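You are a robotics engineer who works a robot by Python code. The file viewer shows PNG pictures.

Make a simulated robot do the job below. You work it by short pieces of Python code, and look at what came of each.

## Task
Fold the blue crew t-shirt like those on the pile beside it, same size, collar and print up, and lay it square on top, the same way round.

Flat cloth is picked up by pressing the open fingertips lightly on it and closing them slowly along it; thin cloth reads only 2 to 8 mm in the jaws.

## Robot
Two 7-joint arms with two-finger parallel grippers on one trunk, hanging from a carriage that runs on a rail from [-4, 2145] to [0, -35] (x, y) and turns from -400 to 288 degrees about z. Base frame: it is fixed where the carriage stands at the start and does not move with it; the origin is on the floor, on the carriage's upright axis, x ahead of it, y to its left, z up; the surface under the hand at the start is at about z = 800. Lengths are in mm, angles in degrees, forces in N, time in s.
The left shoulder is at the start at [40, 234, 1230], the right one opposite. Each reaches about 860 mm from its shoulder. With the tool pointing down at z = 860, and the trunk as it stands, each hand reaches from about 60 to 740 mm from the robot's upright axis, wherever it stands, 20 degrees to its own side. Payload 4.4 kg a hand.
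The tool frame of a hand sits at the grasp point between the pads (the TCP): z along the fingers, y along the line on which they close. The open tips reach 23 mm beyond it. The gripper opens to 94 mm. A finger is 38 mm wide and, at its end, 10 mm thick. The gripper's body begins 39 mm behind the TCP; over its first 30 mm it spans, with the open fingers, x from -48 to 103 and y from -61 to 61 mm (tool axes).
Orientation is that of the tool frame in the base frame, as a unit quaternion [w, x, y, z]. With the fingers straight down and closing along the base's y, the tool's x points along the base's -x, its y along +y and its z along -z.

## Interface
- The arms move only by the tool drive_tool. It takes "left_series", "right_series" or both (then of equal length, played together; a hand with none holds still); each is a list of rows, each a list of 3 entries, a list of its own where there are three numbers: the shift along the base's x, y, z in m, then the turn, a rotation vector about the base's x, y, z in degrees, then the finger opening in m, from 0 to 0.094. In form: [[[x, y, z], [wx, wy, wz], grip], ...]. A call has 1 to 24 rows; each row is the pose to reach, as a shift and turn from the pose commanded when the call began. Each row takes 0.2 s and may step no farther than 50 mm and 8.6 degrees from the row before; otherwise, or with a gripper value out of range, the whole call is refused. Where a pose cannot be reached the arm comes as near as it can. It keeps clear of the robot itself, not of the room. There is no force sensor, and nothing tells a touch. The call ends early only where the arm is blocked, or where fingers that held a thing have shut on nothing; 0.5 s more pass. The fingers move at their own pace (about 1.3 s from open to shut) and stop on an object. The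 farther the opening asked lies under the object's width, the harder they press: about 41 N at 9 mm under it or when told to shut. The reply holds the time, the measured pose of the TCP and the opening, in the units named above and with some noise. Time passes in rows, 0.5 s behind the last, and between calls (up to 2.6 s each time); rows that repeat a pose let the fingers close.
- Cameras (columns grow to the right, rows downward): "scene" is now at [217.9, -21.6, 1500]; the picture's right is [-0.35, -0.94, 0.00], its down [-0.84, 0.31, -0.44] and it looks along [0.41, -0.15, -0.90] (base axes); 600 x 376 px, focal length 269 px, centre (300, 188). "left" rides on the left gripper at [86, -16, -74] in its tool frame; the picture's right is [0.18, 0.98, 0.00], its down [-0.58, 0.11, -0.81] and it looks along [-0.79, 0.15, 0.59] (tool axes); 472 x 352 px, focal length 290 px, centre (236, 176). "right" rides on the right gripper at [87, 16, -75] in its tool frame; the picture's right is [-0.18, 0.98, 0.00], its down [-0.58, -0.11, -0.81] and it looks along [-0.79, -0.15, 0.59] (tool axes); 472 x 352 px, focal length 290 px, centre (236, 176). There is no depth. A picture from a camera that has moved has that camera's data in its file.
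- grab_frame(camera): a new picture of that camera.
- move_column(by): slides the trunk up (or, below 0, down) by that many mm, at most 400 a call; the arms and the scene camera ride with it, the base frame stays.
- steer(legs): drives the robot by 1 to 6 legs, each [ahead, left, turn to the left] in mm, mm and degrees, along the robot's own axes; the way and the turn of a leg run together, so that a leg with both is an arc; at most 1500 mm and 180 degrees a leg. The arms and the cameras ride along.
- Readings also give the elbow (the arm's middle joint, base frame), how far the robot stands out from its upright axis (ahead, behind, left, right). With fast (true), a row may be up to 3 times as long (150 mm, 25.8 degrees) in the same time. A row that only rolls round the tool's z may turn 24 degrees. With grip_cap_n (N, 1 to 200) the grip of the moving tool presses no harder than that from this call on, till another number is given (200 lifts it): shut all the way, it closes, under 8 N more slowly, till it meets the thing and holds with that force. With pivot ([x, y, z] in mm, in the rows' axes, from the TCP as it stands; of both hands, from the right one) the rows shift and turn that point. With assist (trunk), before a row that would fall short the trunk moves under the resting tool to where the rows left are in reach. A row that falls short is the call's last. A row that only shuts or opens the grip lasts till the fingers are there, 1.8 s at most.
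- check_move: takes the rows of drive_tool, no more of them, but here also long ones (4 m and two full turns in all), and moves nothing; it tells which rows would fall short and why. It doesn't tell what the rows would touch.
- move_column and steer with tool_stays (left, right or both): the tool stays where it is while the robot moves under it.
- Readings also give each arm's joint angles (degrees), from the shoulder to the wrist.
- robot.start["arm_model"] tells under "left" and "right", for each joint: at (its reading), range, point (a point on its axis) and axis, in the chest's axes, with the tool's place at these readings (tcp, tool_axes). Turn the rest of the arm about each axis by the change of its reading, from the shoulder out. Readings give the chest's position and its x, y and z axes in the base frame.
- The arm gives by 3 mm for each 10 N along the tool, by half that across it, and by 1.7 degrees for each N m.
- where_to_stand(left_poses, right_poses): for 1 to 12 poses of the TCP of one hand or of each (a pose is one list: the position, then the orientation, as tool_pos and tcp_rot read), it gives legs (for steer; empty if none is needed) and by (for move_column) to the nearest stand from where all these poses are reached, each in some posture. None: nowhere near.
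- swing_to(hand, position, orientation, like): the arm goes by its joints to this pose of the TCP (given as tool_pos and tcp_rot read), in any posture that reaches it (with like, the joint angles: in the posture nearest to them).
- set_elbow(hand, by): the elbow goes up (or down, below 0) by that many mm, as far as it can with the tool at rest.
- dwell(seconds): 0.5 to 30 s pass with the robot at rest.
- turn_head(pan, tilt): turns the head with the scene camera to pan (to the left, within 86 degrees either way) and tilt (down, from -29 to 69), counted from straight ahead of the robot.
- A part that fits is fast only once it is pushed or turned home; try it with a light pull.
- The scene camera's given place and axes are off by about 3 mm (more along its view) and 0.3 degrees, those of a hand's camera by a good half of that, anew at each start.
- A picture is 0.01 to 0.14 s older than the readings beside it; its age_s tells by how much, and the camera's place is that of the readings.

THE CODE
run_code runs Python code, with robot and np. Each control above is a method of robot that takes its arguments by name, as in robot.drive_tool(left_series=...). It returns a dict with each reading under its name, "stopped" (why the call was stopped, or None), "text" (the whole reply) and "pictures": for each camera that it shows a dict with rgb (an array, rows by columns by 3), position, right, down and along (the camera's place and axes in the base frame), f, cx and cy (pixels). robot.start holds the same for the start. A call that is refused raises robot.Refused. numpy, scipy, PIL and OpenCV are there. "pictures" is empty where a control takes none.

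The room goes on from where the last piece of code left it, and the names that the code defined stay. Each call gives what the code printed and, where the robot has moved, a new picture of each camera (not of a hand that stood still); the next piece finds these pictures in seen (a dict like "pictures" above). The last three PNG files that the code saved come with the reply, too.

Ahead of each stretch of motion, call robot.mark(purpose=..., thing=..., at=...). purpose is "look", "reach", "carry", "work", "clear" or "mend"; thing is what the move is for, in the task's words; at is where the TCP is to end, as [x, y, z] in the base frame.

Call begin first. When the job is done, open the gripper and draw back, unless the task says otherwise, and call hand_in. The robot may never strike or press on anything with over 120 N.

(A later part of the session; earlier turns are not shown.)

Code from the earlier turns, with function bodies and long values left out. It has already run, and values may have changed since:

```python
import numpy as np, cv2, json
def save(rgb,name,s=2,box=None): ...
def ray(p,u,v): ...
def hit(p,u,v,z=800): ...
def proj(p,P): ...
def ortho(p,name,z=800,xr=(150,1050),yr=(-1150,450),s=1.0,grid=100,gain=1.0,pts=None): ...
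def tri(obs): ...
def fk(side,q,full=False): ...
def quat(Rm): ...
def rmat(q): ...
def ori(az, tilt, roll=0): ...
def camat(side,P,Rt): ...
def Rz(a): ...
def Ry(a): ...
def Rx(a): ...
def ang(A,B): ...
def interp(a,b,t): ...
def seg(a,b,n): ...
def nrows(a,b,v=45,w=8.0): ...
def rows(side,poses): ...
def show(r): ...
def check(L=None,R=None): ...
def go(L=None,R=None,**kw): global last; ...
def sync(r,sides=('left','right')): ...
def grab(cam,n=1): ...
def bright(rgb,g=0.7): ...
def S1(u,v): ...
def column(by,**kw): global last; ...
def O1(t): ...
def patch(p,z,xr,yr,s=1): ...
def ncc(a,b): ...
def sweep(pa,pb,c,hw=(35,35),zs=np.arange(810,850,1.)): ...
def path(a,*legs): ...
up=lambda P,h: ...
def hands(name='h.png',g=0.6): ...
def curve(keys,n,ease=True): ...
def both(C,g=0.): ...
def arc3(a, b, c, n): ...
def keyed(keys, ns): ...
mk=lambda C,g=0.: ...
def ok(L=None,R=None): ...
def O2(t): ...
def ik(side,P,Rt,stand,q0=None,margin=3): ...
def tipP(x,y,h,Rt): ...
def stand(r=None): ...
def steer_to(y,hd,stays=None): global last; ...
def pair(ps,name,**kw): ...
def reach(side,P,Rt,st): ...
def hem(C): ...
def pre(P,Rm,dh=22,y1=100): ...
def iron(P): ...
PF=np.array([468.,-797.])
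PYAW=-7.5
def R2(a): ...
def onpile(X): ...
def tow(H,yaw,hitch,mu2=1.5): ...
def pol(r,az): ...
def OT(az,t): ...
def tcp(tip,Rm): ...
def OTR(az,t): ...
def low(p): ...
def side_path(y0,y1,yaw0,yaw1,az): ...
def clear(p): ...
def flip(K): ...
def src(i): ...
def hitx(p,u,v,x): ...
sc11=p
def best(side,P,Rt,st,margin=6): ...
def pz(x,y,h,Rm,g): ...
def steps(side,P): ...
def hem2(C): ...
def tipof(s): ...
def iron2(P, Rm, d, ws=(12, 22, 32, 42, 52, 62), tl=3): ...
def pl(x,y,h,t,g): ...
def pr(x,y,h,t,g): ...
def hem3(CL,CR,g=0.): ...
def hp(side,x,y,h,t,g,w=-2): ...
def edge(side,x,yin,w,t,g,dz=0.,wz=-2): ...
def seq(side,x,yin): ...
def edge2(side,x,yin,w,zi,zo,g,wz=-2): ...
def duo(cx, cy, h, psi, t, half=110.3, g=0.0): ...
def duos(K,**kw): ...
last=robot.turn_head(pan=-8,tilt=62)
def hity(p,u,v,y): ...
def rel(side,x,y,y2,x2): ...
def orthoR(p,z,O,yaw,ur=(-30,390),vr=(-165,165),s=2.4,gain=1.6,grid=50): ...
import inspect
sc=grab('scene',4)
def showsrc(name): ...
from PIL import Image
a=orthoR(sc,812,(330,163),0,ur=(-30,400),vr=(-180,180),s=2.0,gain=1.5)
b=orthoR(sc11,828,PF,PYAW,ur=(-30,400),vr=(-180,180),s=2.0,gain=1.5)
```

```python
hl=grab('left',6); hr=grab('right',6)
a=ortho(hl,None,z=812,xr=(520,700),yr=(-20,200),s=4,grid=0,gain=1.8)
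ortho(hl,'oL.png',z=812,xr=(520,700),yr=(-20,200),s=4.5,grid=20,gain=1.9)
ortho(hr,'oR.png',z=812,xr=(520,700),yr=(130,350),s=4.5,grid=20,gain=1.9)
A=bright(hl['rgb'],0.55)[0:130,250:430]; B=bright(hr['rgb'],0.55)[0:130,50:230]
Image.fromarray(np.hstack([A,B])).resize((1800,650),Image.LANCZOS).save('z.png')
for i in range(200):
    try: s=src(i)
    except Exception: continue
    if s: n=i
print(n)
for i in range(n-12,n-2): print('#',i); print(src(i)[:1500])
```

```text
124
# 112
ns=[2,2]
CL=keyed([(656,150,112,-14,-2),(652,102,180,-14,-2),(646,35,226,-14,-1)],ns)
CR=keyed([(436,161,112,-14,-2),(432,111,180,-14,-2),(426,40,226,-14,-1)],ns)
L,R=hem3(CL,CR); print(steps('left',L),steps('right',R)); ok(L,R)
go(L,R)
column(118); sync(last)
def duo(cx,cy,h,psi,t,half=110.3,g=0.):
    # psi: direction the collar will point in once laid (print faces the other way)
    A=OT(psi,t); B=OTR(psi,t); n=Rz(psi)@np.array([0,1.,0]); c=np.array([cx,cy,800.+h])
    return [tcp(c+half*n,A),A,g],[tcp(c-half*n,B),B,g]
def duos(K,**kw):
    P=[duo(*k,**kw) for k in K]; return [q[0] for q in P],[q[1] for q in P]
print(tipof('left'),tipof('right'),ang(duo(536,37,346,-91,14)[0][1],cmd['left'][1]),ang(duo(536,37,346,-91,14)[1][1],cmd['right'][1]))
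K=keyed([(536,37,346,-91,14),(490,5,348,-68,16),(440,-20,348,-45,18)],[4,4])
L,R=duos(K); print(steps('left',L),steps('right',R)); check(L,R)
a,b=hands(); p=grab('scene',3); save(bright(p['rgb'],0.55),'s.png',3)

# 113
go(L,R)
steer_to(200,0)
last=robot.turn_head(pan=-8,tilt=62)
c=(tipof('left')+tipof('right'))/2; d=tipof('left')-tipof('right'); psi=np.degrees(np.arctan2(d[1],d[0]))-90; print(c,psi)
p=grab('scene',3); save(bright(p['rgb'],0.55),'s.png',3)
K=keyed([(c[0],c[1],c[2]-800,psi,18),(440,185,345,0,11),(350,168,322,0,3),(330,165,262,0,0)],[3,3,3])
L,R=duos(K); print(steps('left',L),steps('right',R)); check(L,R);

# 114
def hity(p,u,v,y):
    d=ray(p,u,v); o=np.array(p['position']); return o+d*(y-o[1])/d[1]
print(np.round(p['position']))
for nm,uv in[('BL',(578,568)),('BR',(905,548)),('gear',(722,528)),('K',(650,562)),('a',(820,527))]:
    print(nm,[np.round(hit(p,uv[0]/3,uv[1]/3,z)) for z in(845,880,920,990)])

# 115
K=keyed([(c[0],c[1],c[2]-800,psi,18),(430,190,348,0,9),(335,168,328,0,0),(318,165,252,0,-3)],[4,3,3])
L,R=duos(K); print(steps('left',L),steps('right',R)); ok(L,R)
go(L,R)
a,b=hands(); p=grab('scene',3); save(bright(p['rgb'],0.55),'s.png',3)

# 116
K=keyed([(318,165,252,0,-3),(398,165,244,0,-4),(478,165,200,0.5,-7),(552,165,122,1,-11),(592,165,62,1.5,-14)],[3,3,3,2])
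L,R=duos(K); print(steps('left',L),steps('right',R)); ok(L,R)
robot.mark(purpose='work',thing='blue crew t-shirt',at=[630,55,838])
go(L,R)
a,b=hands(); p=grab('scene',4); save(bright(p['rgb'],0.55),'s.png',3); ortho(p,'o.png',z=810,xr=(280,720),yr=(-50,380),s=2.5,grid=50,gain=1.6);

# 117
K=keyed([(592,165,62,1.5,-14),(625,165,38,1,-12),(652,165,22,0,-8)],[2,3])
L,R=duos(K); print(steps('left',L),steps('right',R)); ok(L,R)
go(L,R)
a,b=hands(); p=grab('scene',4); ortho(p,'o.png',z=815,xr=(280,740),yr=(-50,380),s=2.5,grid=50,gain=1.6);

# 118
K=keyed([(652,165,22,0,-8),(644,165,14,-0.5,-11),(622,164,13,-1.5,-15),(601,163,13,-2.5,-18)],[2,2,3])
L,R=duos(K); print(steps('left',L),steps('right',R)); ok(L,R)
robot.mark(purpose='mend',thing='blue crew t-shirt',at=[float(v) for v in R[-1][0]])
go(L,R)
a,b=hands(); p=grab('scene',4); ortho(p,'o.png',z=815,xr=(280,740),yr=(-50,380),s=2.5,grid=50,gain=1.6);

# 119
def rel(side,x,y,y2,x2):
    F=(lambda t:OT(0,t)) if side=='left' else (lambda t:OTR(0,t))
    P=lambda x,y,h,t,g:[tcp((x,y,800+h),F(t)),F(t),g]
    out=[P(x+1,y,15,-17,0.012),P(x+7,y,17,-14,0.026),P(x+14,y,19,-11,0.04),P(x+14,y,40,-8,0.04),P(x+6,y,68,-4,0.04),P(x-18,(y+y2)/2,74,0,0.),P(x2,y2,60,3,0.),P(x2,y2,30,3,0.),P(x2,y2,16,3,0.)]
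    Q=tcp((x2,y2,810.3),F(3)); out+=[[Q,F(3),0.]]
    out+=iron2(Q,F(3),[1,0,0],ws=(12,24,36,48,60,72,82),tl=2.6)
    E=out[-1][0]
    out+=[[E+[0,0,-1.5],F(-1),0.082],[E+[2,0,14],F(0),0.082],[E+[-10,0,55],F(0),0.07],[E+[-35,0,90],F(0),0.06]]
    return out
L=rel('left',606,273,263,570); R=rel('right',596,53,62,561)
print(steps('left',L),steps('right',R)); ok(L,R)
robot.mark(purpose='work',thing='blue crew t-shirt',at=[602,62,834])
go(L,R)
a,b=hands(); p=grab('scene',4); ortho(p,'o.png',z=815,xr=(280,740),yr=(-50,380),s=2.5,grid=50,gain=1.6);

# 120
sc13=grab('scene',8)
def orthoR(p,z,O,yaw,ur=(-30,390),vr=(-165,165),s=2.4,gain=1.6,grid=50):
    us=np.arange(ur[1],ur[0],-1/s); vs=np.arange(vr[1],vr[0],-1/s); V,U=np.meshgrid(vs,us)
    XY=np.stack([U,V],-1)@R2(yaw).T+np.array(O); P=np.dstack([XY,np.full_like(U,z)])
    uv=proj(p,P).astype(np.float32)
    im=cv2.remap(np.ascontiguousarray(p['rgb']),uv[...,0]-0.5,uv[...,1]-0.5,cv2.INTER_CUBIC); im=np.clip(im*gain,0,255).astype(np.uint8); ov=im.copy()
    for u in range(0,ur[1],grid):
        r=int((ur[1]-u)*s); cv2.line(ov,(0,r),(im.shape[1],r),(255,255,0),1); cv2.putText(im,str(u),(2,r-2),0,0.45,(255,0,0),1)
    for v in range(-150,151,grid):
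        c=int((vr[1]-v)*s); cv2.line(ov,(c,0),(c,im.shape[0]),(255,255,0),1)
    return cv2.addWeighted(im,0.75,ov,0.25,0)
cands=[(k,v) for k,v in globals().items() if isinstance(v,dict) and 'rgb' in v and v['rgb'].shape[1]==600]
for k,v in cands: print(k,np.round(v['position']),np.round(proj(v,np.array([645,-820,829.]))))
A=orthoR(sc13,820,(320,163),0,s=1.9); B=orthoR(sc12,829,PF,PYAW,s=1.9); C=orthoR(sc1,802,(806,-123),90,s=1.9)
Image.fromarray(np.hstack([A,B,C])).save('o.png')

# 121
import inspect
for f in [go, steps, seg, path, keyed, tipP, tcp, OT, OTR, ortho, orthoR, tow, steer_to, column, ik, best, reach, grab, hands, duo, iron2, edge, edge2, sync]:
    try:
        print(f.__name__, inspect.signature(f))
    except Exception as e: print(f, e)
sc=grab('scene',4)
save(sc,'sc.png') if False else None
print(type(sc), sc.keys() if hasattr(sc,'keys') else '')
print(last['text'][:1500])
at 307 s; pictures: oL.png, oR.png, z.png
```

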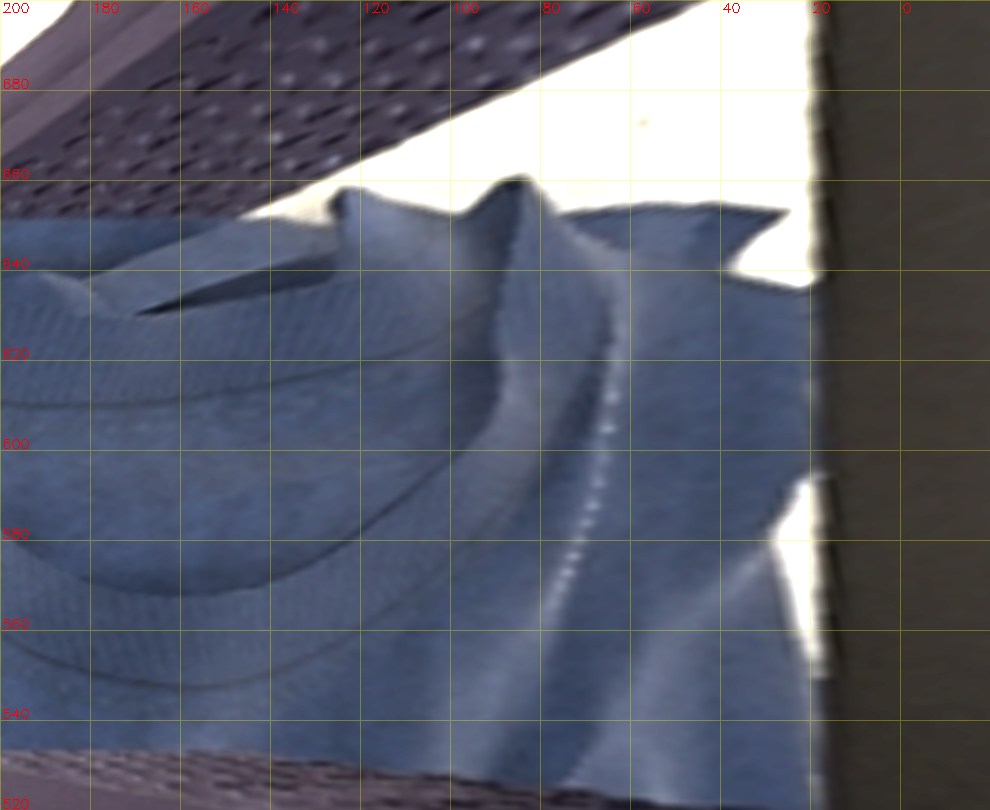

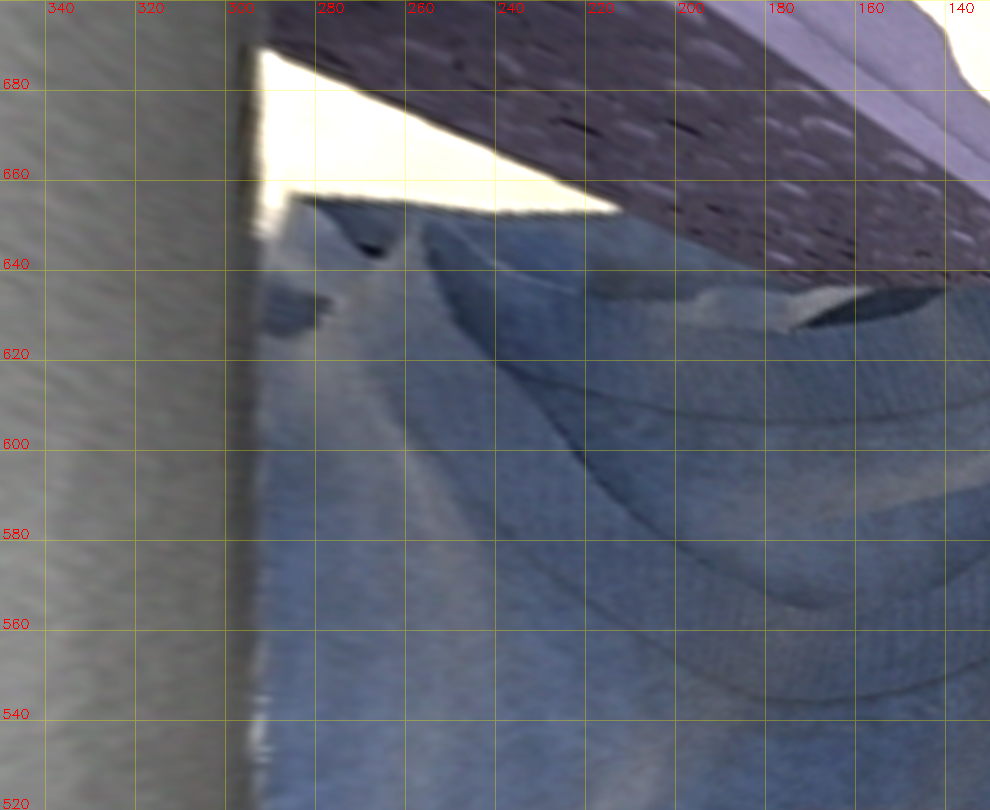

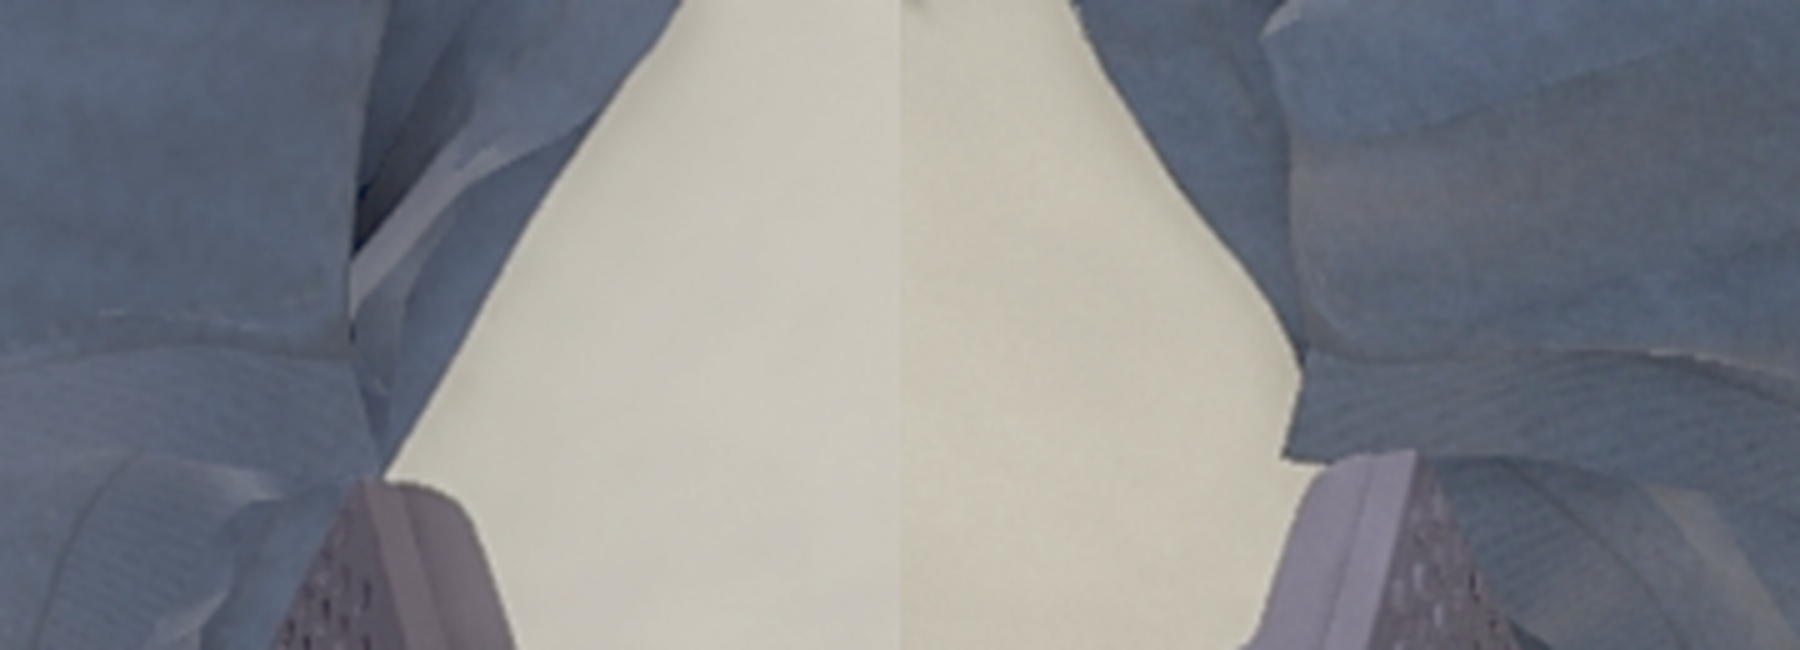

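```python
print(np.round(hl['position']),np.round(hr['position']))
ortho(hl,'oL.png',z=815,xr=(520,690),yr=(150,340),s=4.5,grid=20,gain=1.9)
ortho(hr,'oR.png',z=815,xr=(520,690),yr=(-20,170),s=4.5,grid=20,gain=1.9)
# heights by triangulation
for nm,a,b in [('left collar tip',(326.5,95),(561/2*0+ (1350-944)/2,398/2)),('right collar tip',(281,188.5),((1198-944)/2,183/2))]:
    print(nm,tri([(hl,*a),(hr,*b)]))
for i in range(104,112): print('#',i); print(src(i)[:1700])
```

```text
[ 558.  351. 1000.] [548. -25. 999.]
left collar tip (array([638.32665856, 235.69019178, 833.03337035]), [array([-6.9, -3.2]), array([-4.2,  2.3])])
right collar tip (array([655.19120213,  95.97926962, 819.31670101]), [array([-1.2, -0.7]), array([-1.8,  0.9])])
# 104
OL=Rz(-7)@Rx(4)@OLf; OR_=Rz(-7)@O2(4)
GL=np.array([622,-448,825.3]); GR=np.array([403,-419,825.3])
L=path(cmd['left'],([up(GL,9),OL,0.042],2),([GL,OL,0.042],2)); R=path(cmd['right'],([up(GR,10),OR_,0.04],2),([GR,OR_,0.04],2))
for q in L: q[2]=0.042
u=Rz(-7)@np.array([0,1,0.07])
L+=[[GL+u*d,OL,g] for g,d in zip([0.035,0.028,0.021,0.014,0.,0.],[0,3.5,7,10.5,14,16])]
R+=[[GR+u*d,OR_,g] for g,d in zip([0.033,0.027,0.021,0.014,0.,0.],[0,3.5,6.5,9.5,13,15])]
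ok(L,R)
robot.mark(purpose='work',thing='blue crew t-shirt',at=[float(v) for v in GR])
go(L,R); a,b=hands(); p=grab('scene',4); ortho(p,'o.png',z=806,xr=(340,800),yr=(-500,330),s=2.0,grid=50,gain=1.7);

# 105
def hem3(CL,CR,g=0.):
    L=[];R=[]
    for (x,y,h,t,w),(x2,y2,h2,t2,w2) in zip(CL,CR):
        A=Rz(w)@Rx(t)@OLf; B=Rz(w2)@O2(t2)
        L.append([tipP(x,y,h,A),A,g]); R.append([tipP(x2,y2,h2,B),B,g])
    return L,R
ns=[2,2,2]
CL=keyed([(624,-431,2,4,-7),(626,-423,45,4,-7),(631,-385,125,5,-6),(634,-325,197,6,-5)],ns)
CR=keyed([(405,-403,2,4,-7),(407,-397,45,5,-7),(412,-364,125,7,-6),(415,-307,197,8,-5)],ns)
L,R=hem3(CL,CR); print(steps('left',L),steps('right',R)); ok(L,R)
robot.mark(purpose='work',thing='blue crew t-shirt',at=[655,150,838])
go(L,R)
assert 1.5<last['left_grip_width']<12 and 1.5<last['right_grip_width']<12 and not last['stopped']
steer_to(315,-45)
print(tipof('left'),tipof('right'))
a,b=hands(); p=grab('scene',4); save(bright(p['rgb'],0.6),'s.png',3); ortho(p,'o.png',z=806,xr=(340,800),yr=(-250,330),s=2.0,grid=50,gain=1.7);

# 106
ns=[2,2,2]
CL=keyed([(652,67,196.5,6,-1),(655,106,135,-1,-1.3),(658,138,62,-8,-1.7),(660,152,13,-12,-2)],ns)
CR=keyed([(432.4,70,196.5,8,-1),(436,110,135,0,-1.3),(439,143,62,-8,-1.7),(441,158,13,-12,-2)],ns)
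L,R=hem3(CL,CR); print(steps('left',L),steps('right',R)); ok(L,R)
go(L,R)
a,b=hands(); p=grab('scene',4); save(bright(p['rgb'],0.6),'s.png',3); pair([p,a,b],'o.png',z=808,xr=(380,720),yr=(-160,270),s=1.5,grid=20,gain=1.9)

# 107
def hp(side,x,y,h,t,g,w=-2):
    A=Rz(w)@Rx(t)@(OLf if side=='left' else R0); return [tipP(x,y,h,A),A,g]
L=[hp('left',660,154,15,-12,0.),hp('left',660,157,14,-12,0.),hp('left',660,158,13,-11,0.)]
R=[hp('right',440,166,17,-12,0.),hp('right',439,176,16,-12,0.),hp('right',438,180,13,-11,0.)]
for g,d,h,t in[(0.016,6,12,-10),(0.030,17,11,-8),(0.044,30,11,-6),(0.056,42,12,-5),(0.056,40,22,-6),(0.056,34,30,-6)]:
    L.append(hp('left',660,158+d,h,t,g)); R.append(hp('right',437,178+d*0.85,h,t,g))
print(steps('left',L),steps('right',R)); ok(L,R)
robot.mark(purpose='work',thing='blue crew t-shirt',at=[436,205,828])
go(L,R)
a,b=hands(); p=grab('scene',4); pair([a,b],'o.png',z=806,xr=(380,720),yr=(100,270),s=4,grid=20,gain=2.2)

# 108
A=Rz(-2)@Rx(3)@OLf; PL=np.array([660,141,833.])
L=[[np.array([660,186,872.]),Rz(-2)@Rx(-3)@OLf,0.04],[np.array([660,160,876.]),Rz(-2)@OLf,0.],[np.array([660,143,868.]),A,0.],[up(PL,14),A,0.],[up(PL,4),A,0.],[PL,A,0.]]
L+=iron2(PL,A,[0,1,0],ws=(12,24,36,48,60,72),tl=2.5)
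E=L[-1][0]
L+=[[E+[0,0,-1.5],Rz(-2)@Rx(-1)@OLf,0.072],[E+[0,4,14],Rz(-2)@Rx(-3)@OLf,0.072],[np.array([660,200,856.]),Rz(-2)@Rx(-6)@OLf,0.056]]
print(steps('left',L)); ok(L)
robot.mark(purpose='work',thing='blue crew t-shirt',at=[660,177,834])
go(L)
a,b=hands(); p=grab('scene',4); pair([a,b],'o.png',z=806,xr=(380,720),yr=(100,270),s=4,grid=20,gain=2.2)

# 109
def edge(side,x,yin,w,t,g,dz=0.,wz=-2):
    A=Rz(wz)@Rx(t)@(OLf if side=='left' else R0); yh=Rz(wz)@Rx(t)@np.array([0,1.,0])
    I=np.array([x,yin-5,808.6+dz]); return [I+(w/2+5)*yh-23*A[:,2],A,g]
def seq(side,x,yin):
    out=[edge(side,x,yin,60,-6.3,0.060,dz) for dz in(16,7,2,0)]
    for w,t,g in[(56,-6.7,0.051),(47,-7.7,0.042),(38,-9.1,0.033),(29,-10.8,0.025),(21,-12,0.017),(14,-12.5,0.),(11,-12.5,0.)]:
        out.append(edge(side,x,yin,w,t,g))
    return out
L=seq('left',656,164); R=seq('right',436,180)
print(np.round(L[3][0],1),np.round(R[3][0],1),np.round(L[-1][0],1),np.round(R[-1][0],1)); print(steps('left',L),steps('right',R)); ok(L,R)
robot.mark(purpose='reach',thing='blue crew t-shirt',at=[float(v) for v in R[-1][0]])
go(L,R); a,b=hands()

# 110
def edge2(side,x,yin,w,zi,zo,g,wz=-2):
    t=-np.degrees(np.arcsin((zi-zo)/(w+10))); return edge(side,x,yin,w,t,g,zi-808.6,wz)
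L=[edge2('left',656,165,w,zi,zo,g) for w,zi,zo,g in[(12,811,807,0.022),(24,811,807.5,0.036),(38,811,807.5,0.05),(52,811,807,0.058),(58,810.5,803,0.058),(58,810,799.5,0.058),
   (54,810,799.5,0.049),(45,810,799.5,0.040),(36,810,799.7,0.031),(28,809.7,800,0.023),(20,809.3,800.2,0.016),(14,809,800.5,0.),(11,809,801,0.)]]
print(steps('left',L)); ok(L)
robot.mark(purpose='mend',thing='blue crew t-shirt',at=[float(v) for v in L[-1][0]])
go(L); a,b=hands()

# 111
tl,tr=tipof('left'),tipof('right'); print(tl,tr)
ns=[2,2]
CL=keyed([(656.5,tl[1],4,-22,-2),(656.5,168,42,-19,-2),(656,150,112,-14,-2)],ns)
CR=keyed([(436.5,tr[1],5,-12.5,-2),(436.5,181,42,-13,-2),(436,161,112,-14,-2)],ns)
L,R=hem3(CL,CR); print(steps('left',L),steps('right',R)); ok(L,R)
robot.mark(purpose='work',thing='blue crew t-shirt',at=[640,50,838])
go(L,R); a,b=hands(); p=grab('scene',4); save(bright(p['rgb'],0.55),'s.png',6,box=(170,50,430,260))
at 307 s; pictures: oL.png, oR.png
```

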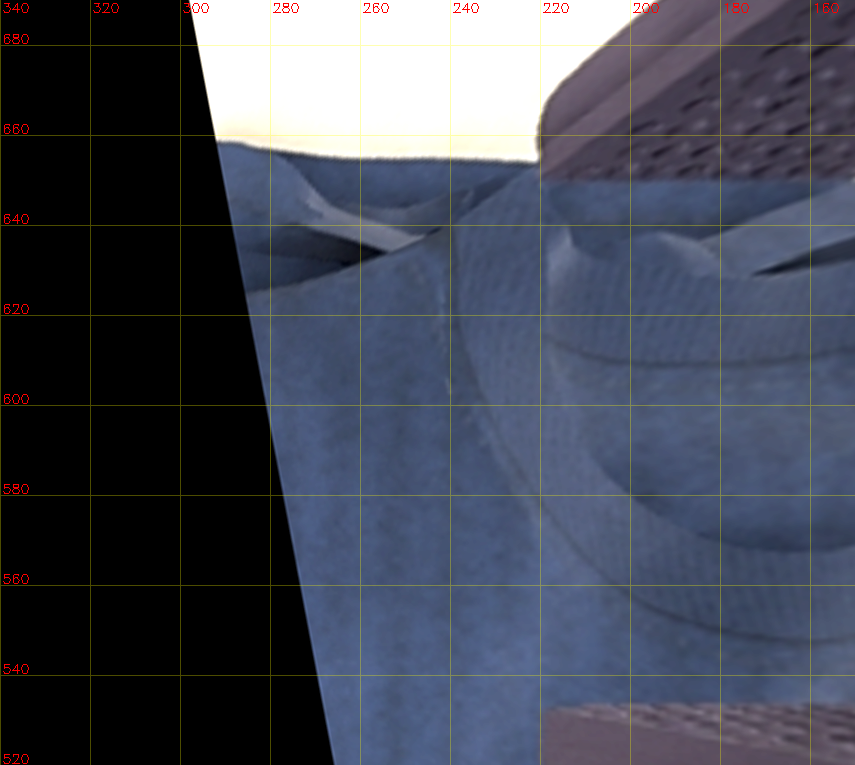

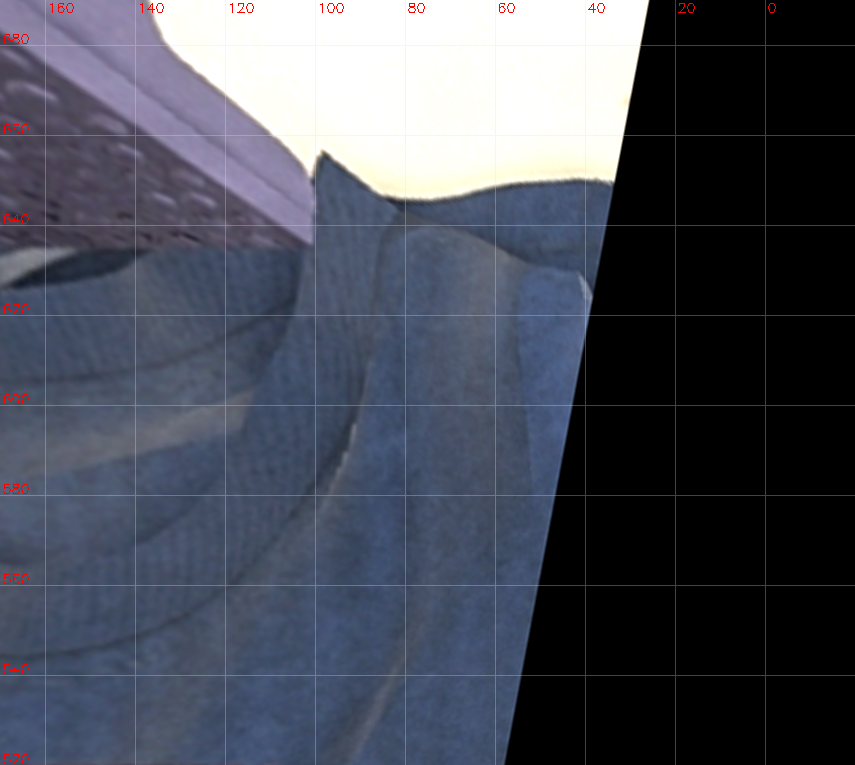

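```python
def OX(side,t,az=0): return OT(az,t) if side=='left' else OTR(az,t)
def edgeX(side,xin,y,w,zi,zo,g):
    t=-np.degrees(np.arcsin((zi-zo)/(w+10))); A=OX(side,t); xh=np.array([np.cos(np.radians(t)),0,np.sin(np.radians(t))])
    I=np.array([xin-5,y,zi]); return [I+(w/2+5)*xh-23*A[:,2],A,g]
def seqX(side,xin,y):
    out=[edgeX(side,xin-24,y,54,880,879,0.054),edgeX(side,xin-6,y,52,852,850,0.052),edgeX(side,xin,y,52,828,825.5,0.052),edgeX(side,xin,y,52,816,813.5,0.052),edgeX(side,xin,y,52,811.5,809.3,0.052)]
    for w,g in[(49,0.044),(41,0.036),(33,0.028),(25,0.021),(18,0.014),(12,0.),(9,0.)]:
        out.append(edgeX(side,xin,y,w,811.5,809.3,g))
    return out
L=seqX('left',590,271); R=seqX('right',594,55)
print(np.round(L[4][0],1),np.round(L[-1][0],1),np.round(R[-1][0],1),np.round(L[4][1],2))
print(steps('left',L),steps('right',R)); ok(L,R)
robot.mark(purpose='mend',thing='blue crew t-shirt',at=[float(v) for v in R[-1][0]])
go(L,R); a,b=hands(); p=grab('scene',4); ortho(p,'o.png',z=812,xr=(280,740),yr=(-50,380),s=2.2,grid=50,gain=1.6);
```

```text
[616.8 271.  833.4] [597.1 271.  833.2] [601.1  55.  833.2] [[-0.    1.   -0.04]
 [ 1.    0.    0.  ]
 [ 0.   -0.04 -1.  ]]
(np.float64(33.4), np.float64(1.2)) (np.float64(39.5), np.float64(1.2))
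every row is in reach
left [598.4, 271.5, 836.1] err [1.3 0.5 2.9] rot err 0.5 grip 6.2 q [73.7, 14.8, -94.8, 63.8, 84.8, -79.0, -39.7] elb [395.0, 498.0, 1085.0]
right [602.6, 55.2, 834.9] err [1.5 0.2 1.7] rot err 0.4 grip 7.0 q [75.8, 21.8, -98.7, 66.3, 88.3, -76.6, -44.9] elb [385.0, -147.0, 1099.0]
t 309.4 stopped None base [2.5, 197.0, -0.0] chest [0.4, 199.6, 1191.8]
at 309 s; pictures: scene, right, left, h.png, o.png
```

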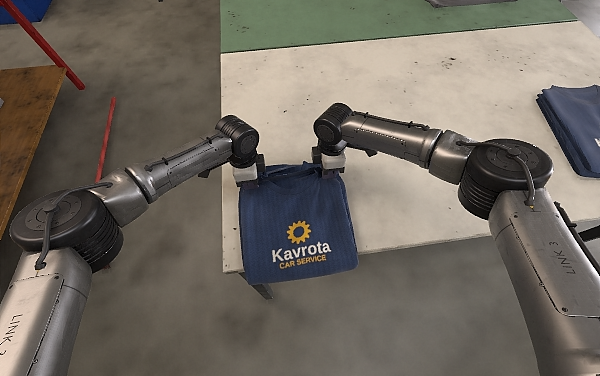

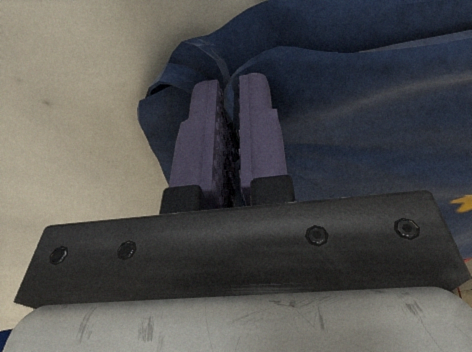

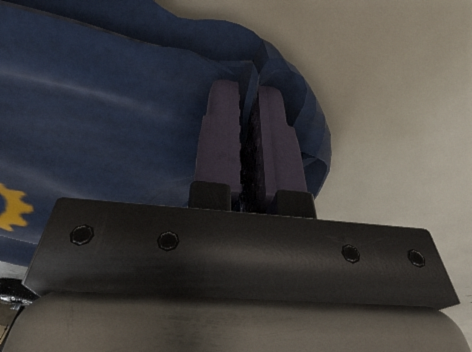

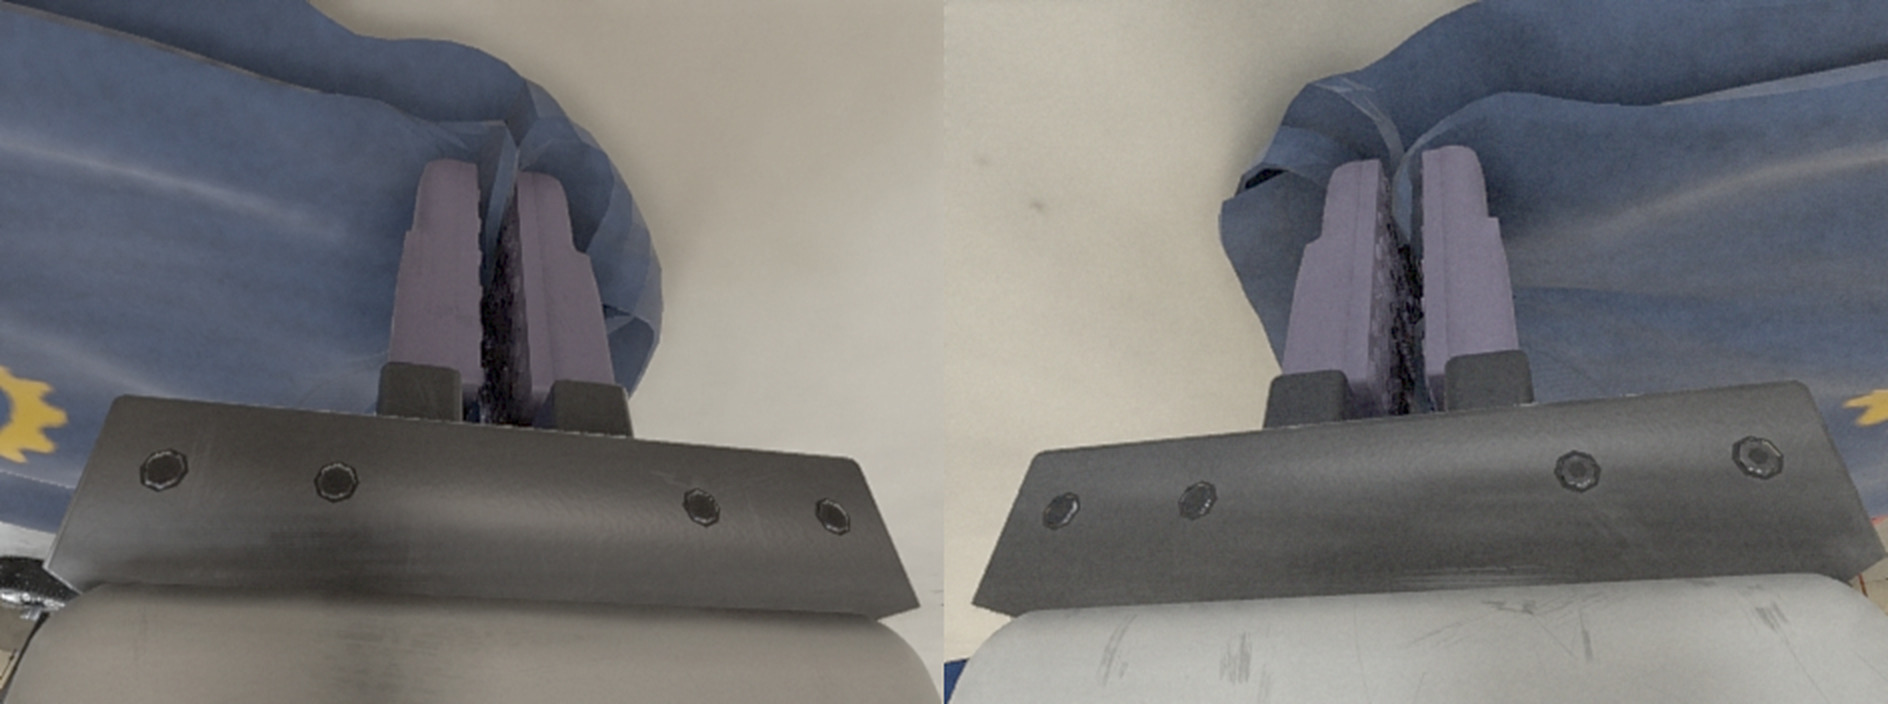

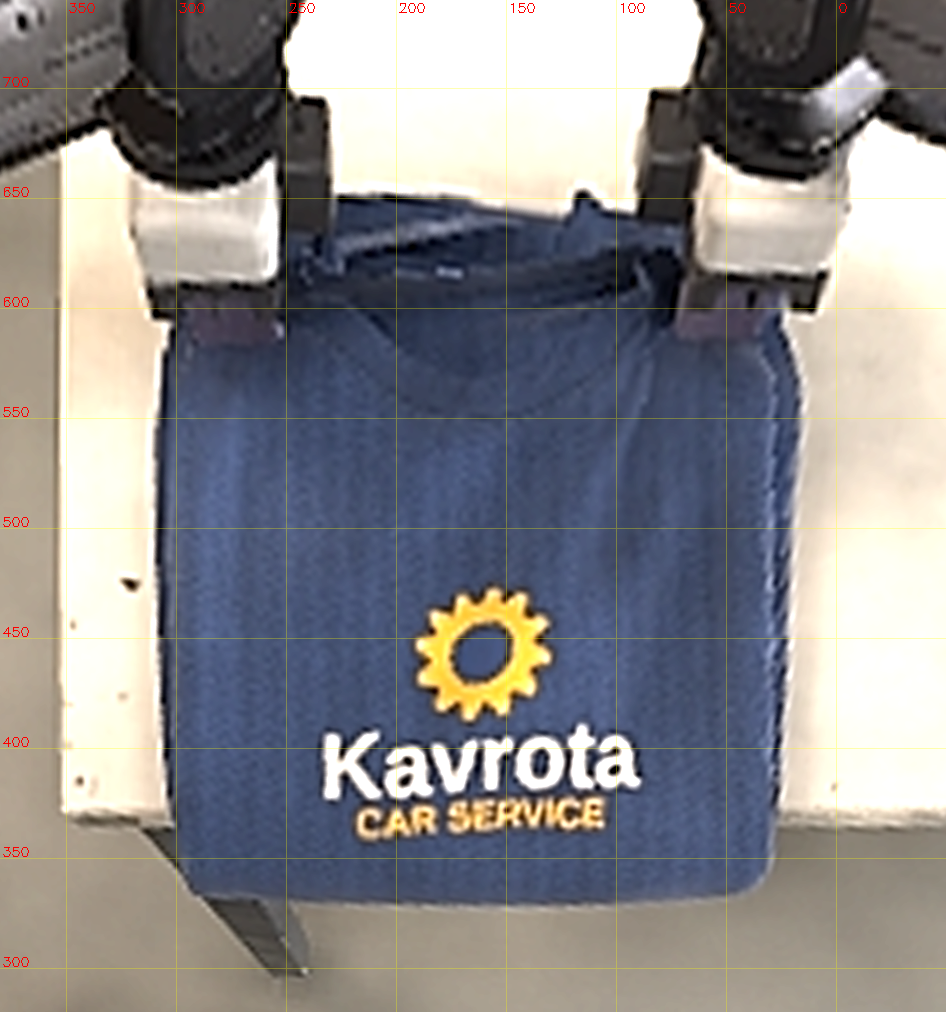

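```python
a=grab('left',8); b=grab('right',8)
A=bright(a['rgb'],0.5)[0:170,170:350]; B=bright(b['rgb'],0.5)[0:170,120:300]
Image.fromarray(np.hstack([A,B])).resize((1800,850),Image.LANCZOS).save('z.png')
```

```text
at 309 s; pictures: z.png
```

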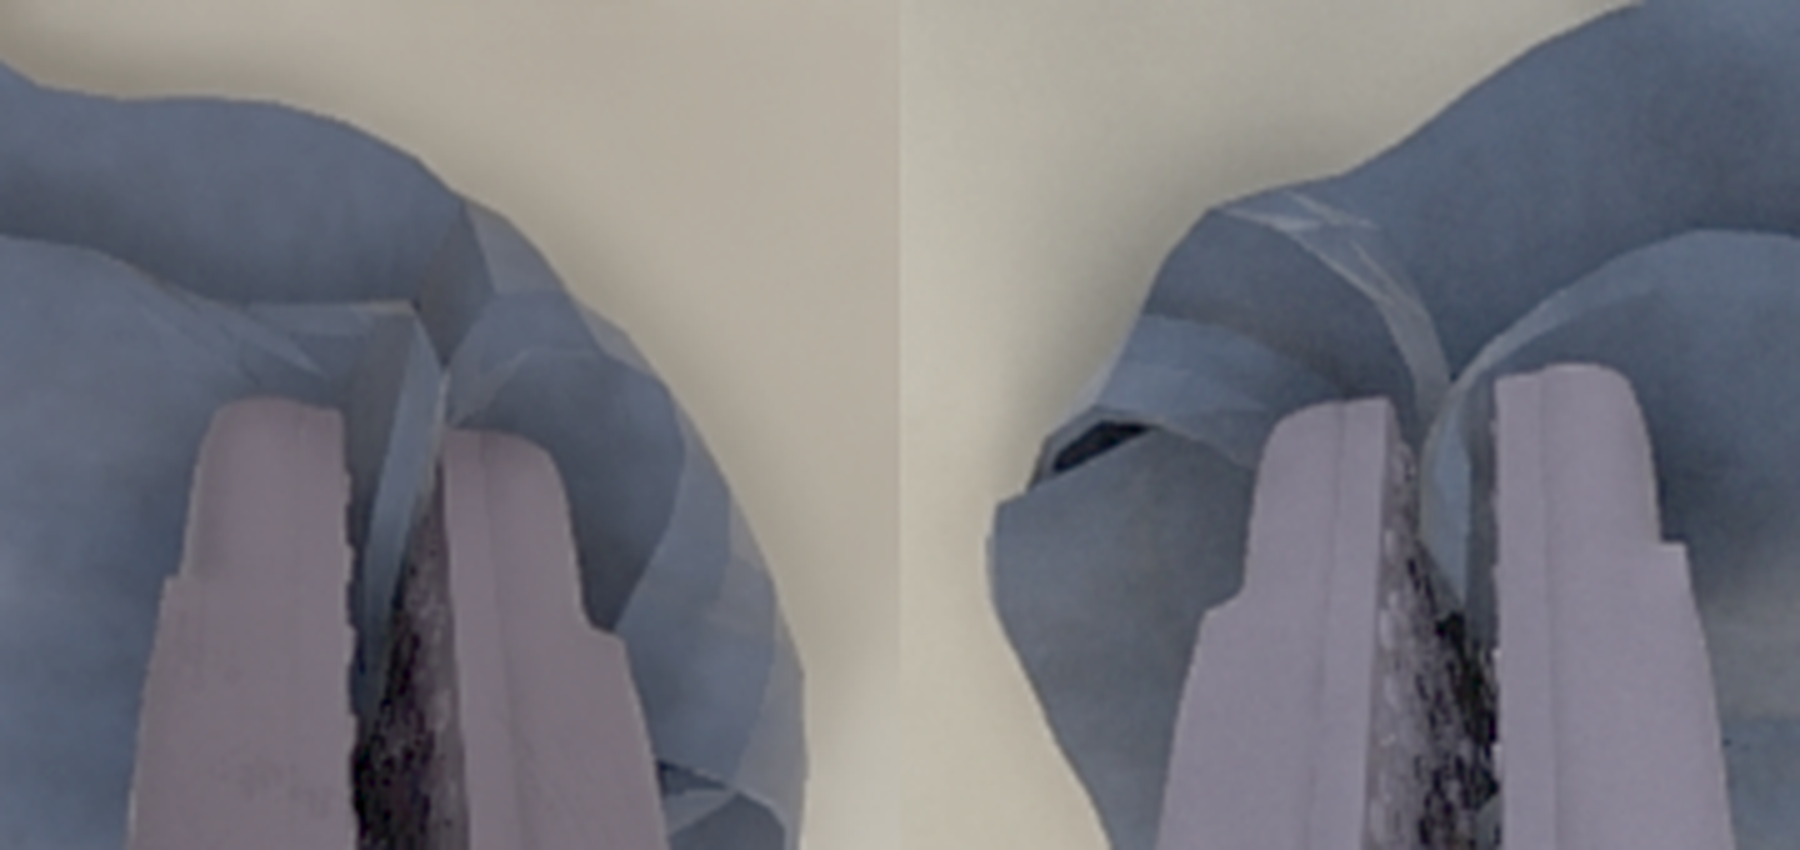

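```python
def two(K,yl=271,yr=55,g=0.):
    L=[];R=[]
    for x,z,t in K:
        A=OT(0,t);B=OTR(0,t)
        L.append([tcp((x,yl,z),A),A,g]); R.append([tcp((x+4,yr,z),B),B,g])
    return L,R
print(tipof('left'),tipof('right'))
K=keyed([(594.5,810.4,-6.7),(596,830,-7),(603,866,-9)],[2,2])
L,R=two(K); print(steps('left',L),steps('right',R)); ok(L,R)
robot.mark(purpose='mend',thing='blue crew t-shirt',at=[655,55,840])
go(L,R); a,b=hands(); p=grab('scene',4); ortho(p,'o.png',z=812,xr=(280,740),yr=(-50,380),s=2.2,grid=50,gain=1.6);
```

```text
[594.43610089 271.         810.4       ] [598.43610089  55.         810.4       ]
(np.float64(20.9), np.float64(1.3)) (np.float64(20.9), np.float64(1.3))
every row is in reach
left [606.0, 271.4, 889.4] err [-0.6  0.4  0.7] rot err 0.2 grip 5.0 q [78.4, 14.7, -93.9, 63.5, 89.7, -84.8, -40.6] elb [403.0, 497.0, 1115.0]
right [610.7, 54.6, 889.3] err [ 0.1 -0.4  0.6] rot err 0.2 grip 6.1 q [79.8, 21.9, -96.3, 66.2, 91.8, -83.4, -46.0] elb [390.0, -148.0, 1124.9]
t 311.0 stopped None base [2.5, 197.0, -0.0] chest [-0.4, 199.7, 1191.8]
at 311 s; pictures: scene, right, left, h.png, o.png
```

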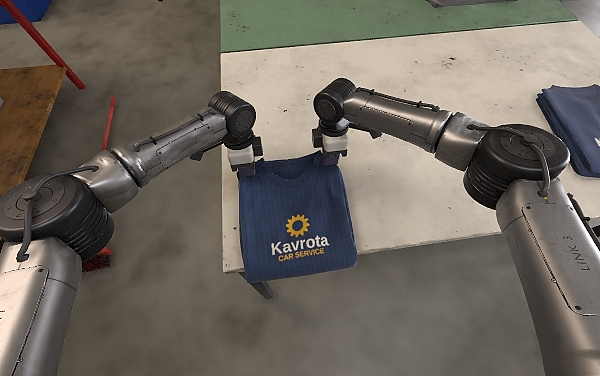

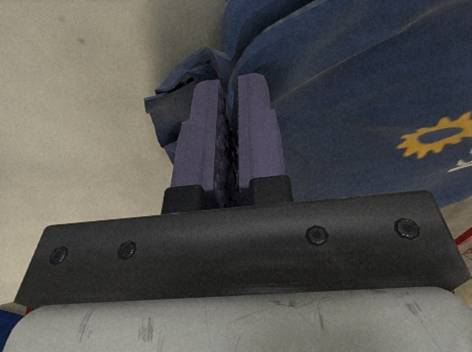

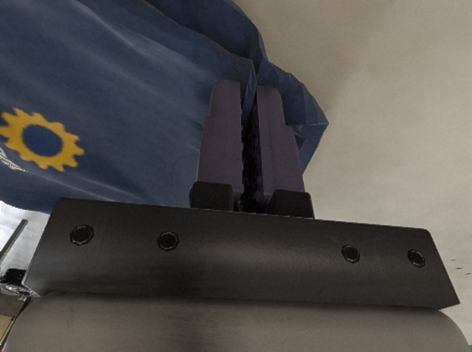

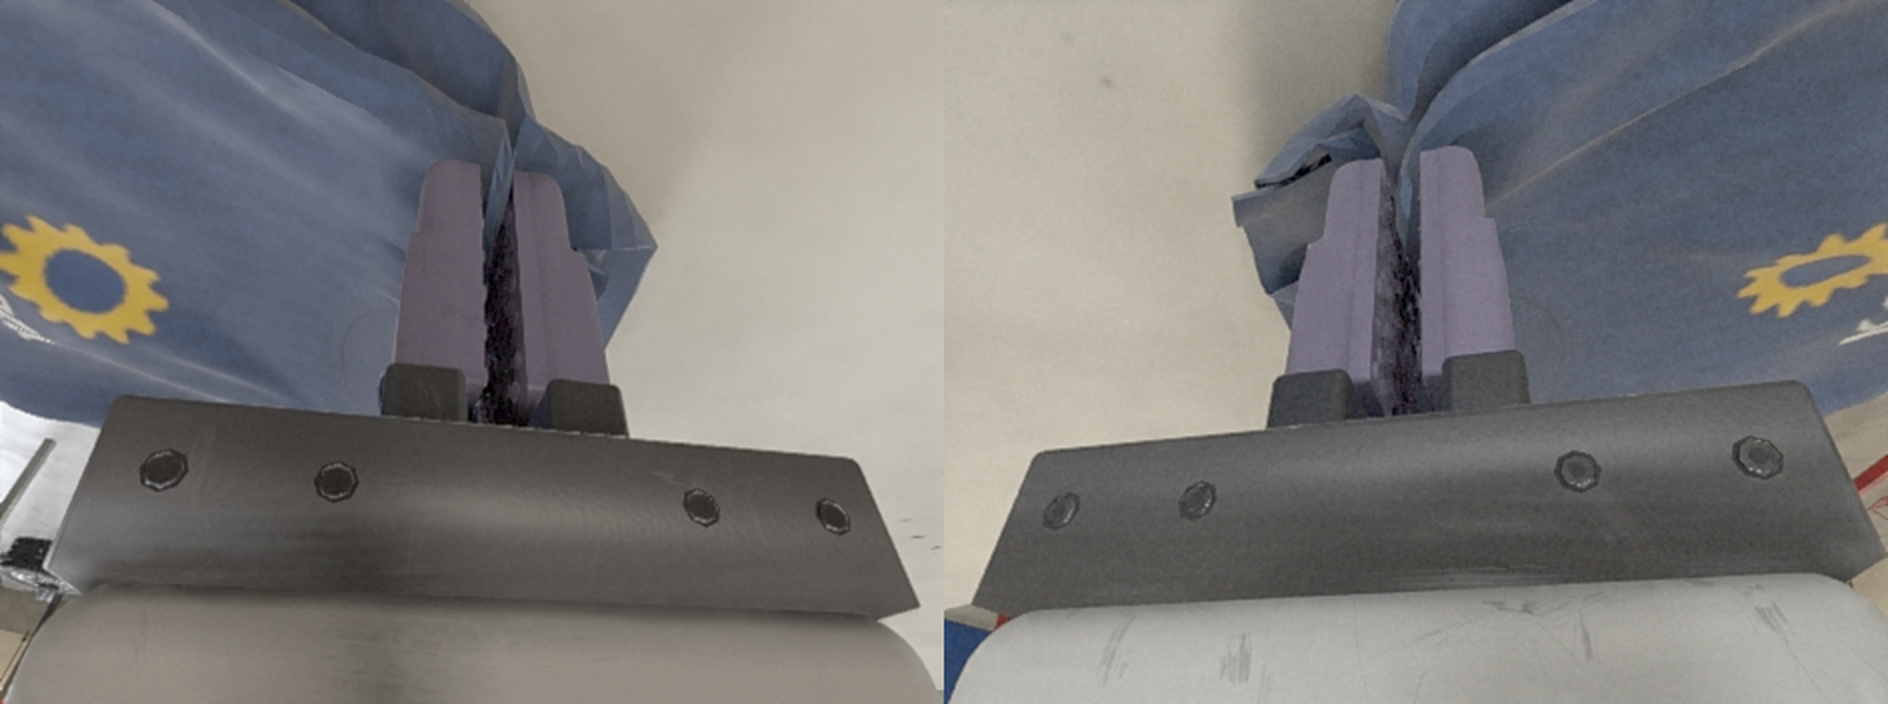

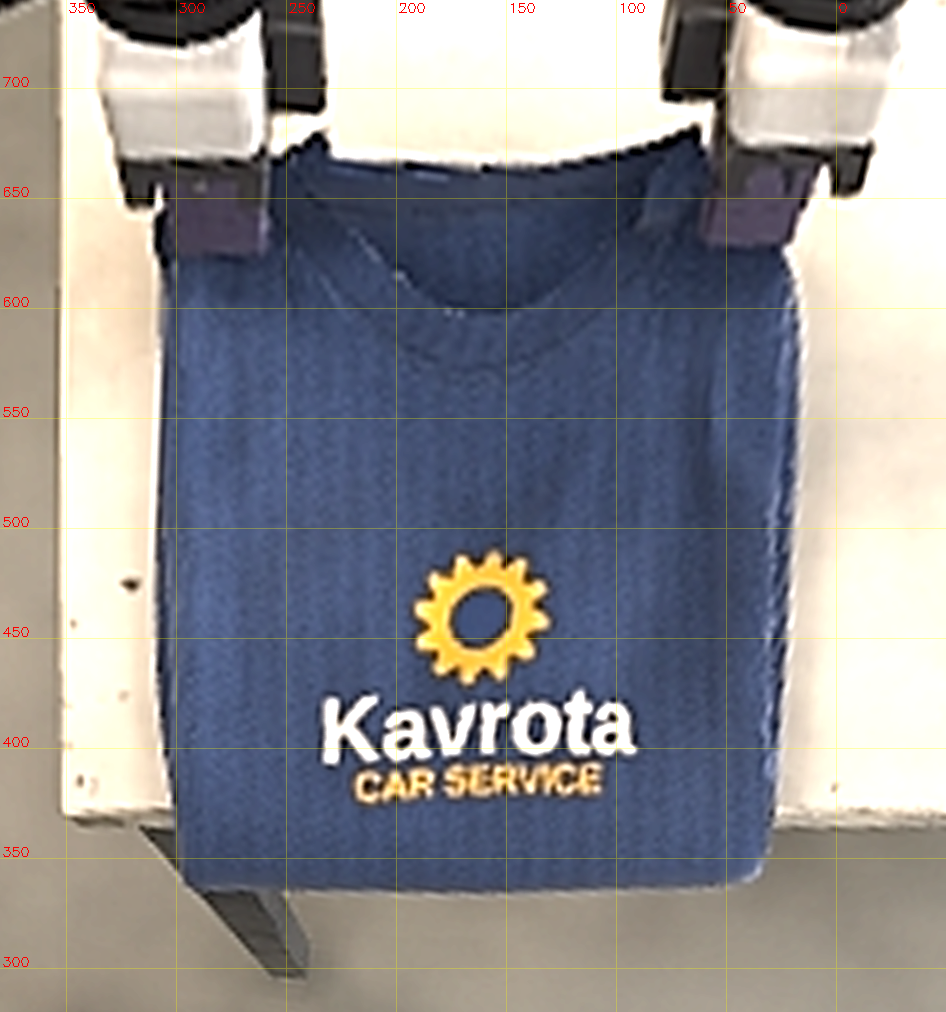

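```python
K=keyed([(603,866,-9),(602,838,-7),(600,815,-4)],[2,2])
L,R=two(K)
def sweep(side,xin,y):
    return [edgeX(side,xin,y,w,zi,zo,g) for w,zi,zo,g in[(8,812.5,811.5,0.0),(12,812,810.5,0.016),(22,812,809,0.027),(33,812,808,0.038),(44,812,807,0.049),(55,812,806.5,0.060),(63,812,806.5,0.066)]]
L+=sweep('left',597,271); R+=sweep('right',601,55)
print(steps('left',L),steps('right',R)); ok(L,R)
robot.mark(purpose='mend',thing='blue crew t-shirt',at=[float(v) for v in R[-1][0]])
go(L,R); a,b=hands(); p=grab('scene',4); ortho(p,'o.png',z=812,xr=(280,740),yr=(-50,380),s=2.2,grid=50,gain=1.6);
```

```text
(np.float64(14.6), np.float64(1.6)) (np.float64(14.6), np.float64(1.6))
every row is in reach
left [629.8, 271.6, 832.9] err [-0.3  0.6  0.7] rot err 0.2 grip 65.4 q [73.7, 10.6, -94.3, 53.4, 84.3, -77.9, -45.8] elb [399.0, 470.0, 1085.0]
right [633.8, 55.3, 832.5] err [-0.3  0.3  0.3] rot err 0.2 grip 65.6 q [75.4, 17.7, -97.8, 56.6, 87.7, -75.7, -50.5] elb [391.0, -121.0, 1096.0]
t 313.7 stopped None base [2.5, 197.0, -0.0] chest [-0.6, 199.8, 1192.6]
at 314 s; pictures: scene, right, left, h.png, o.png
```

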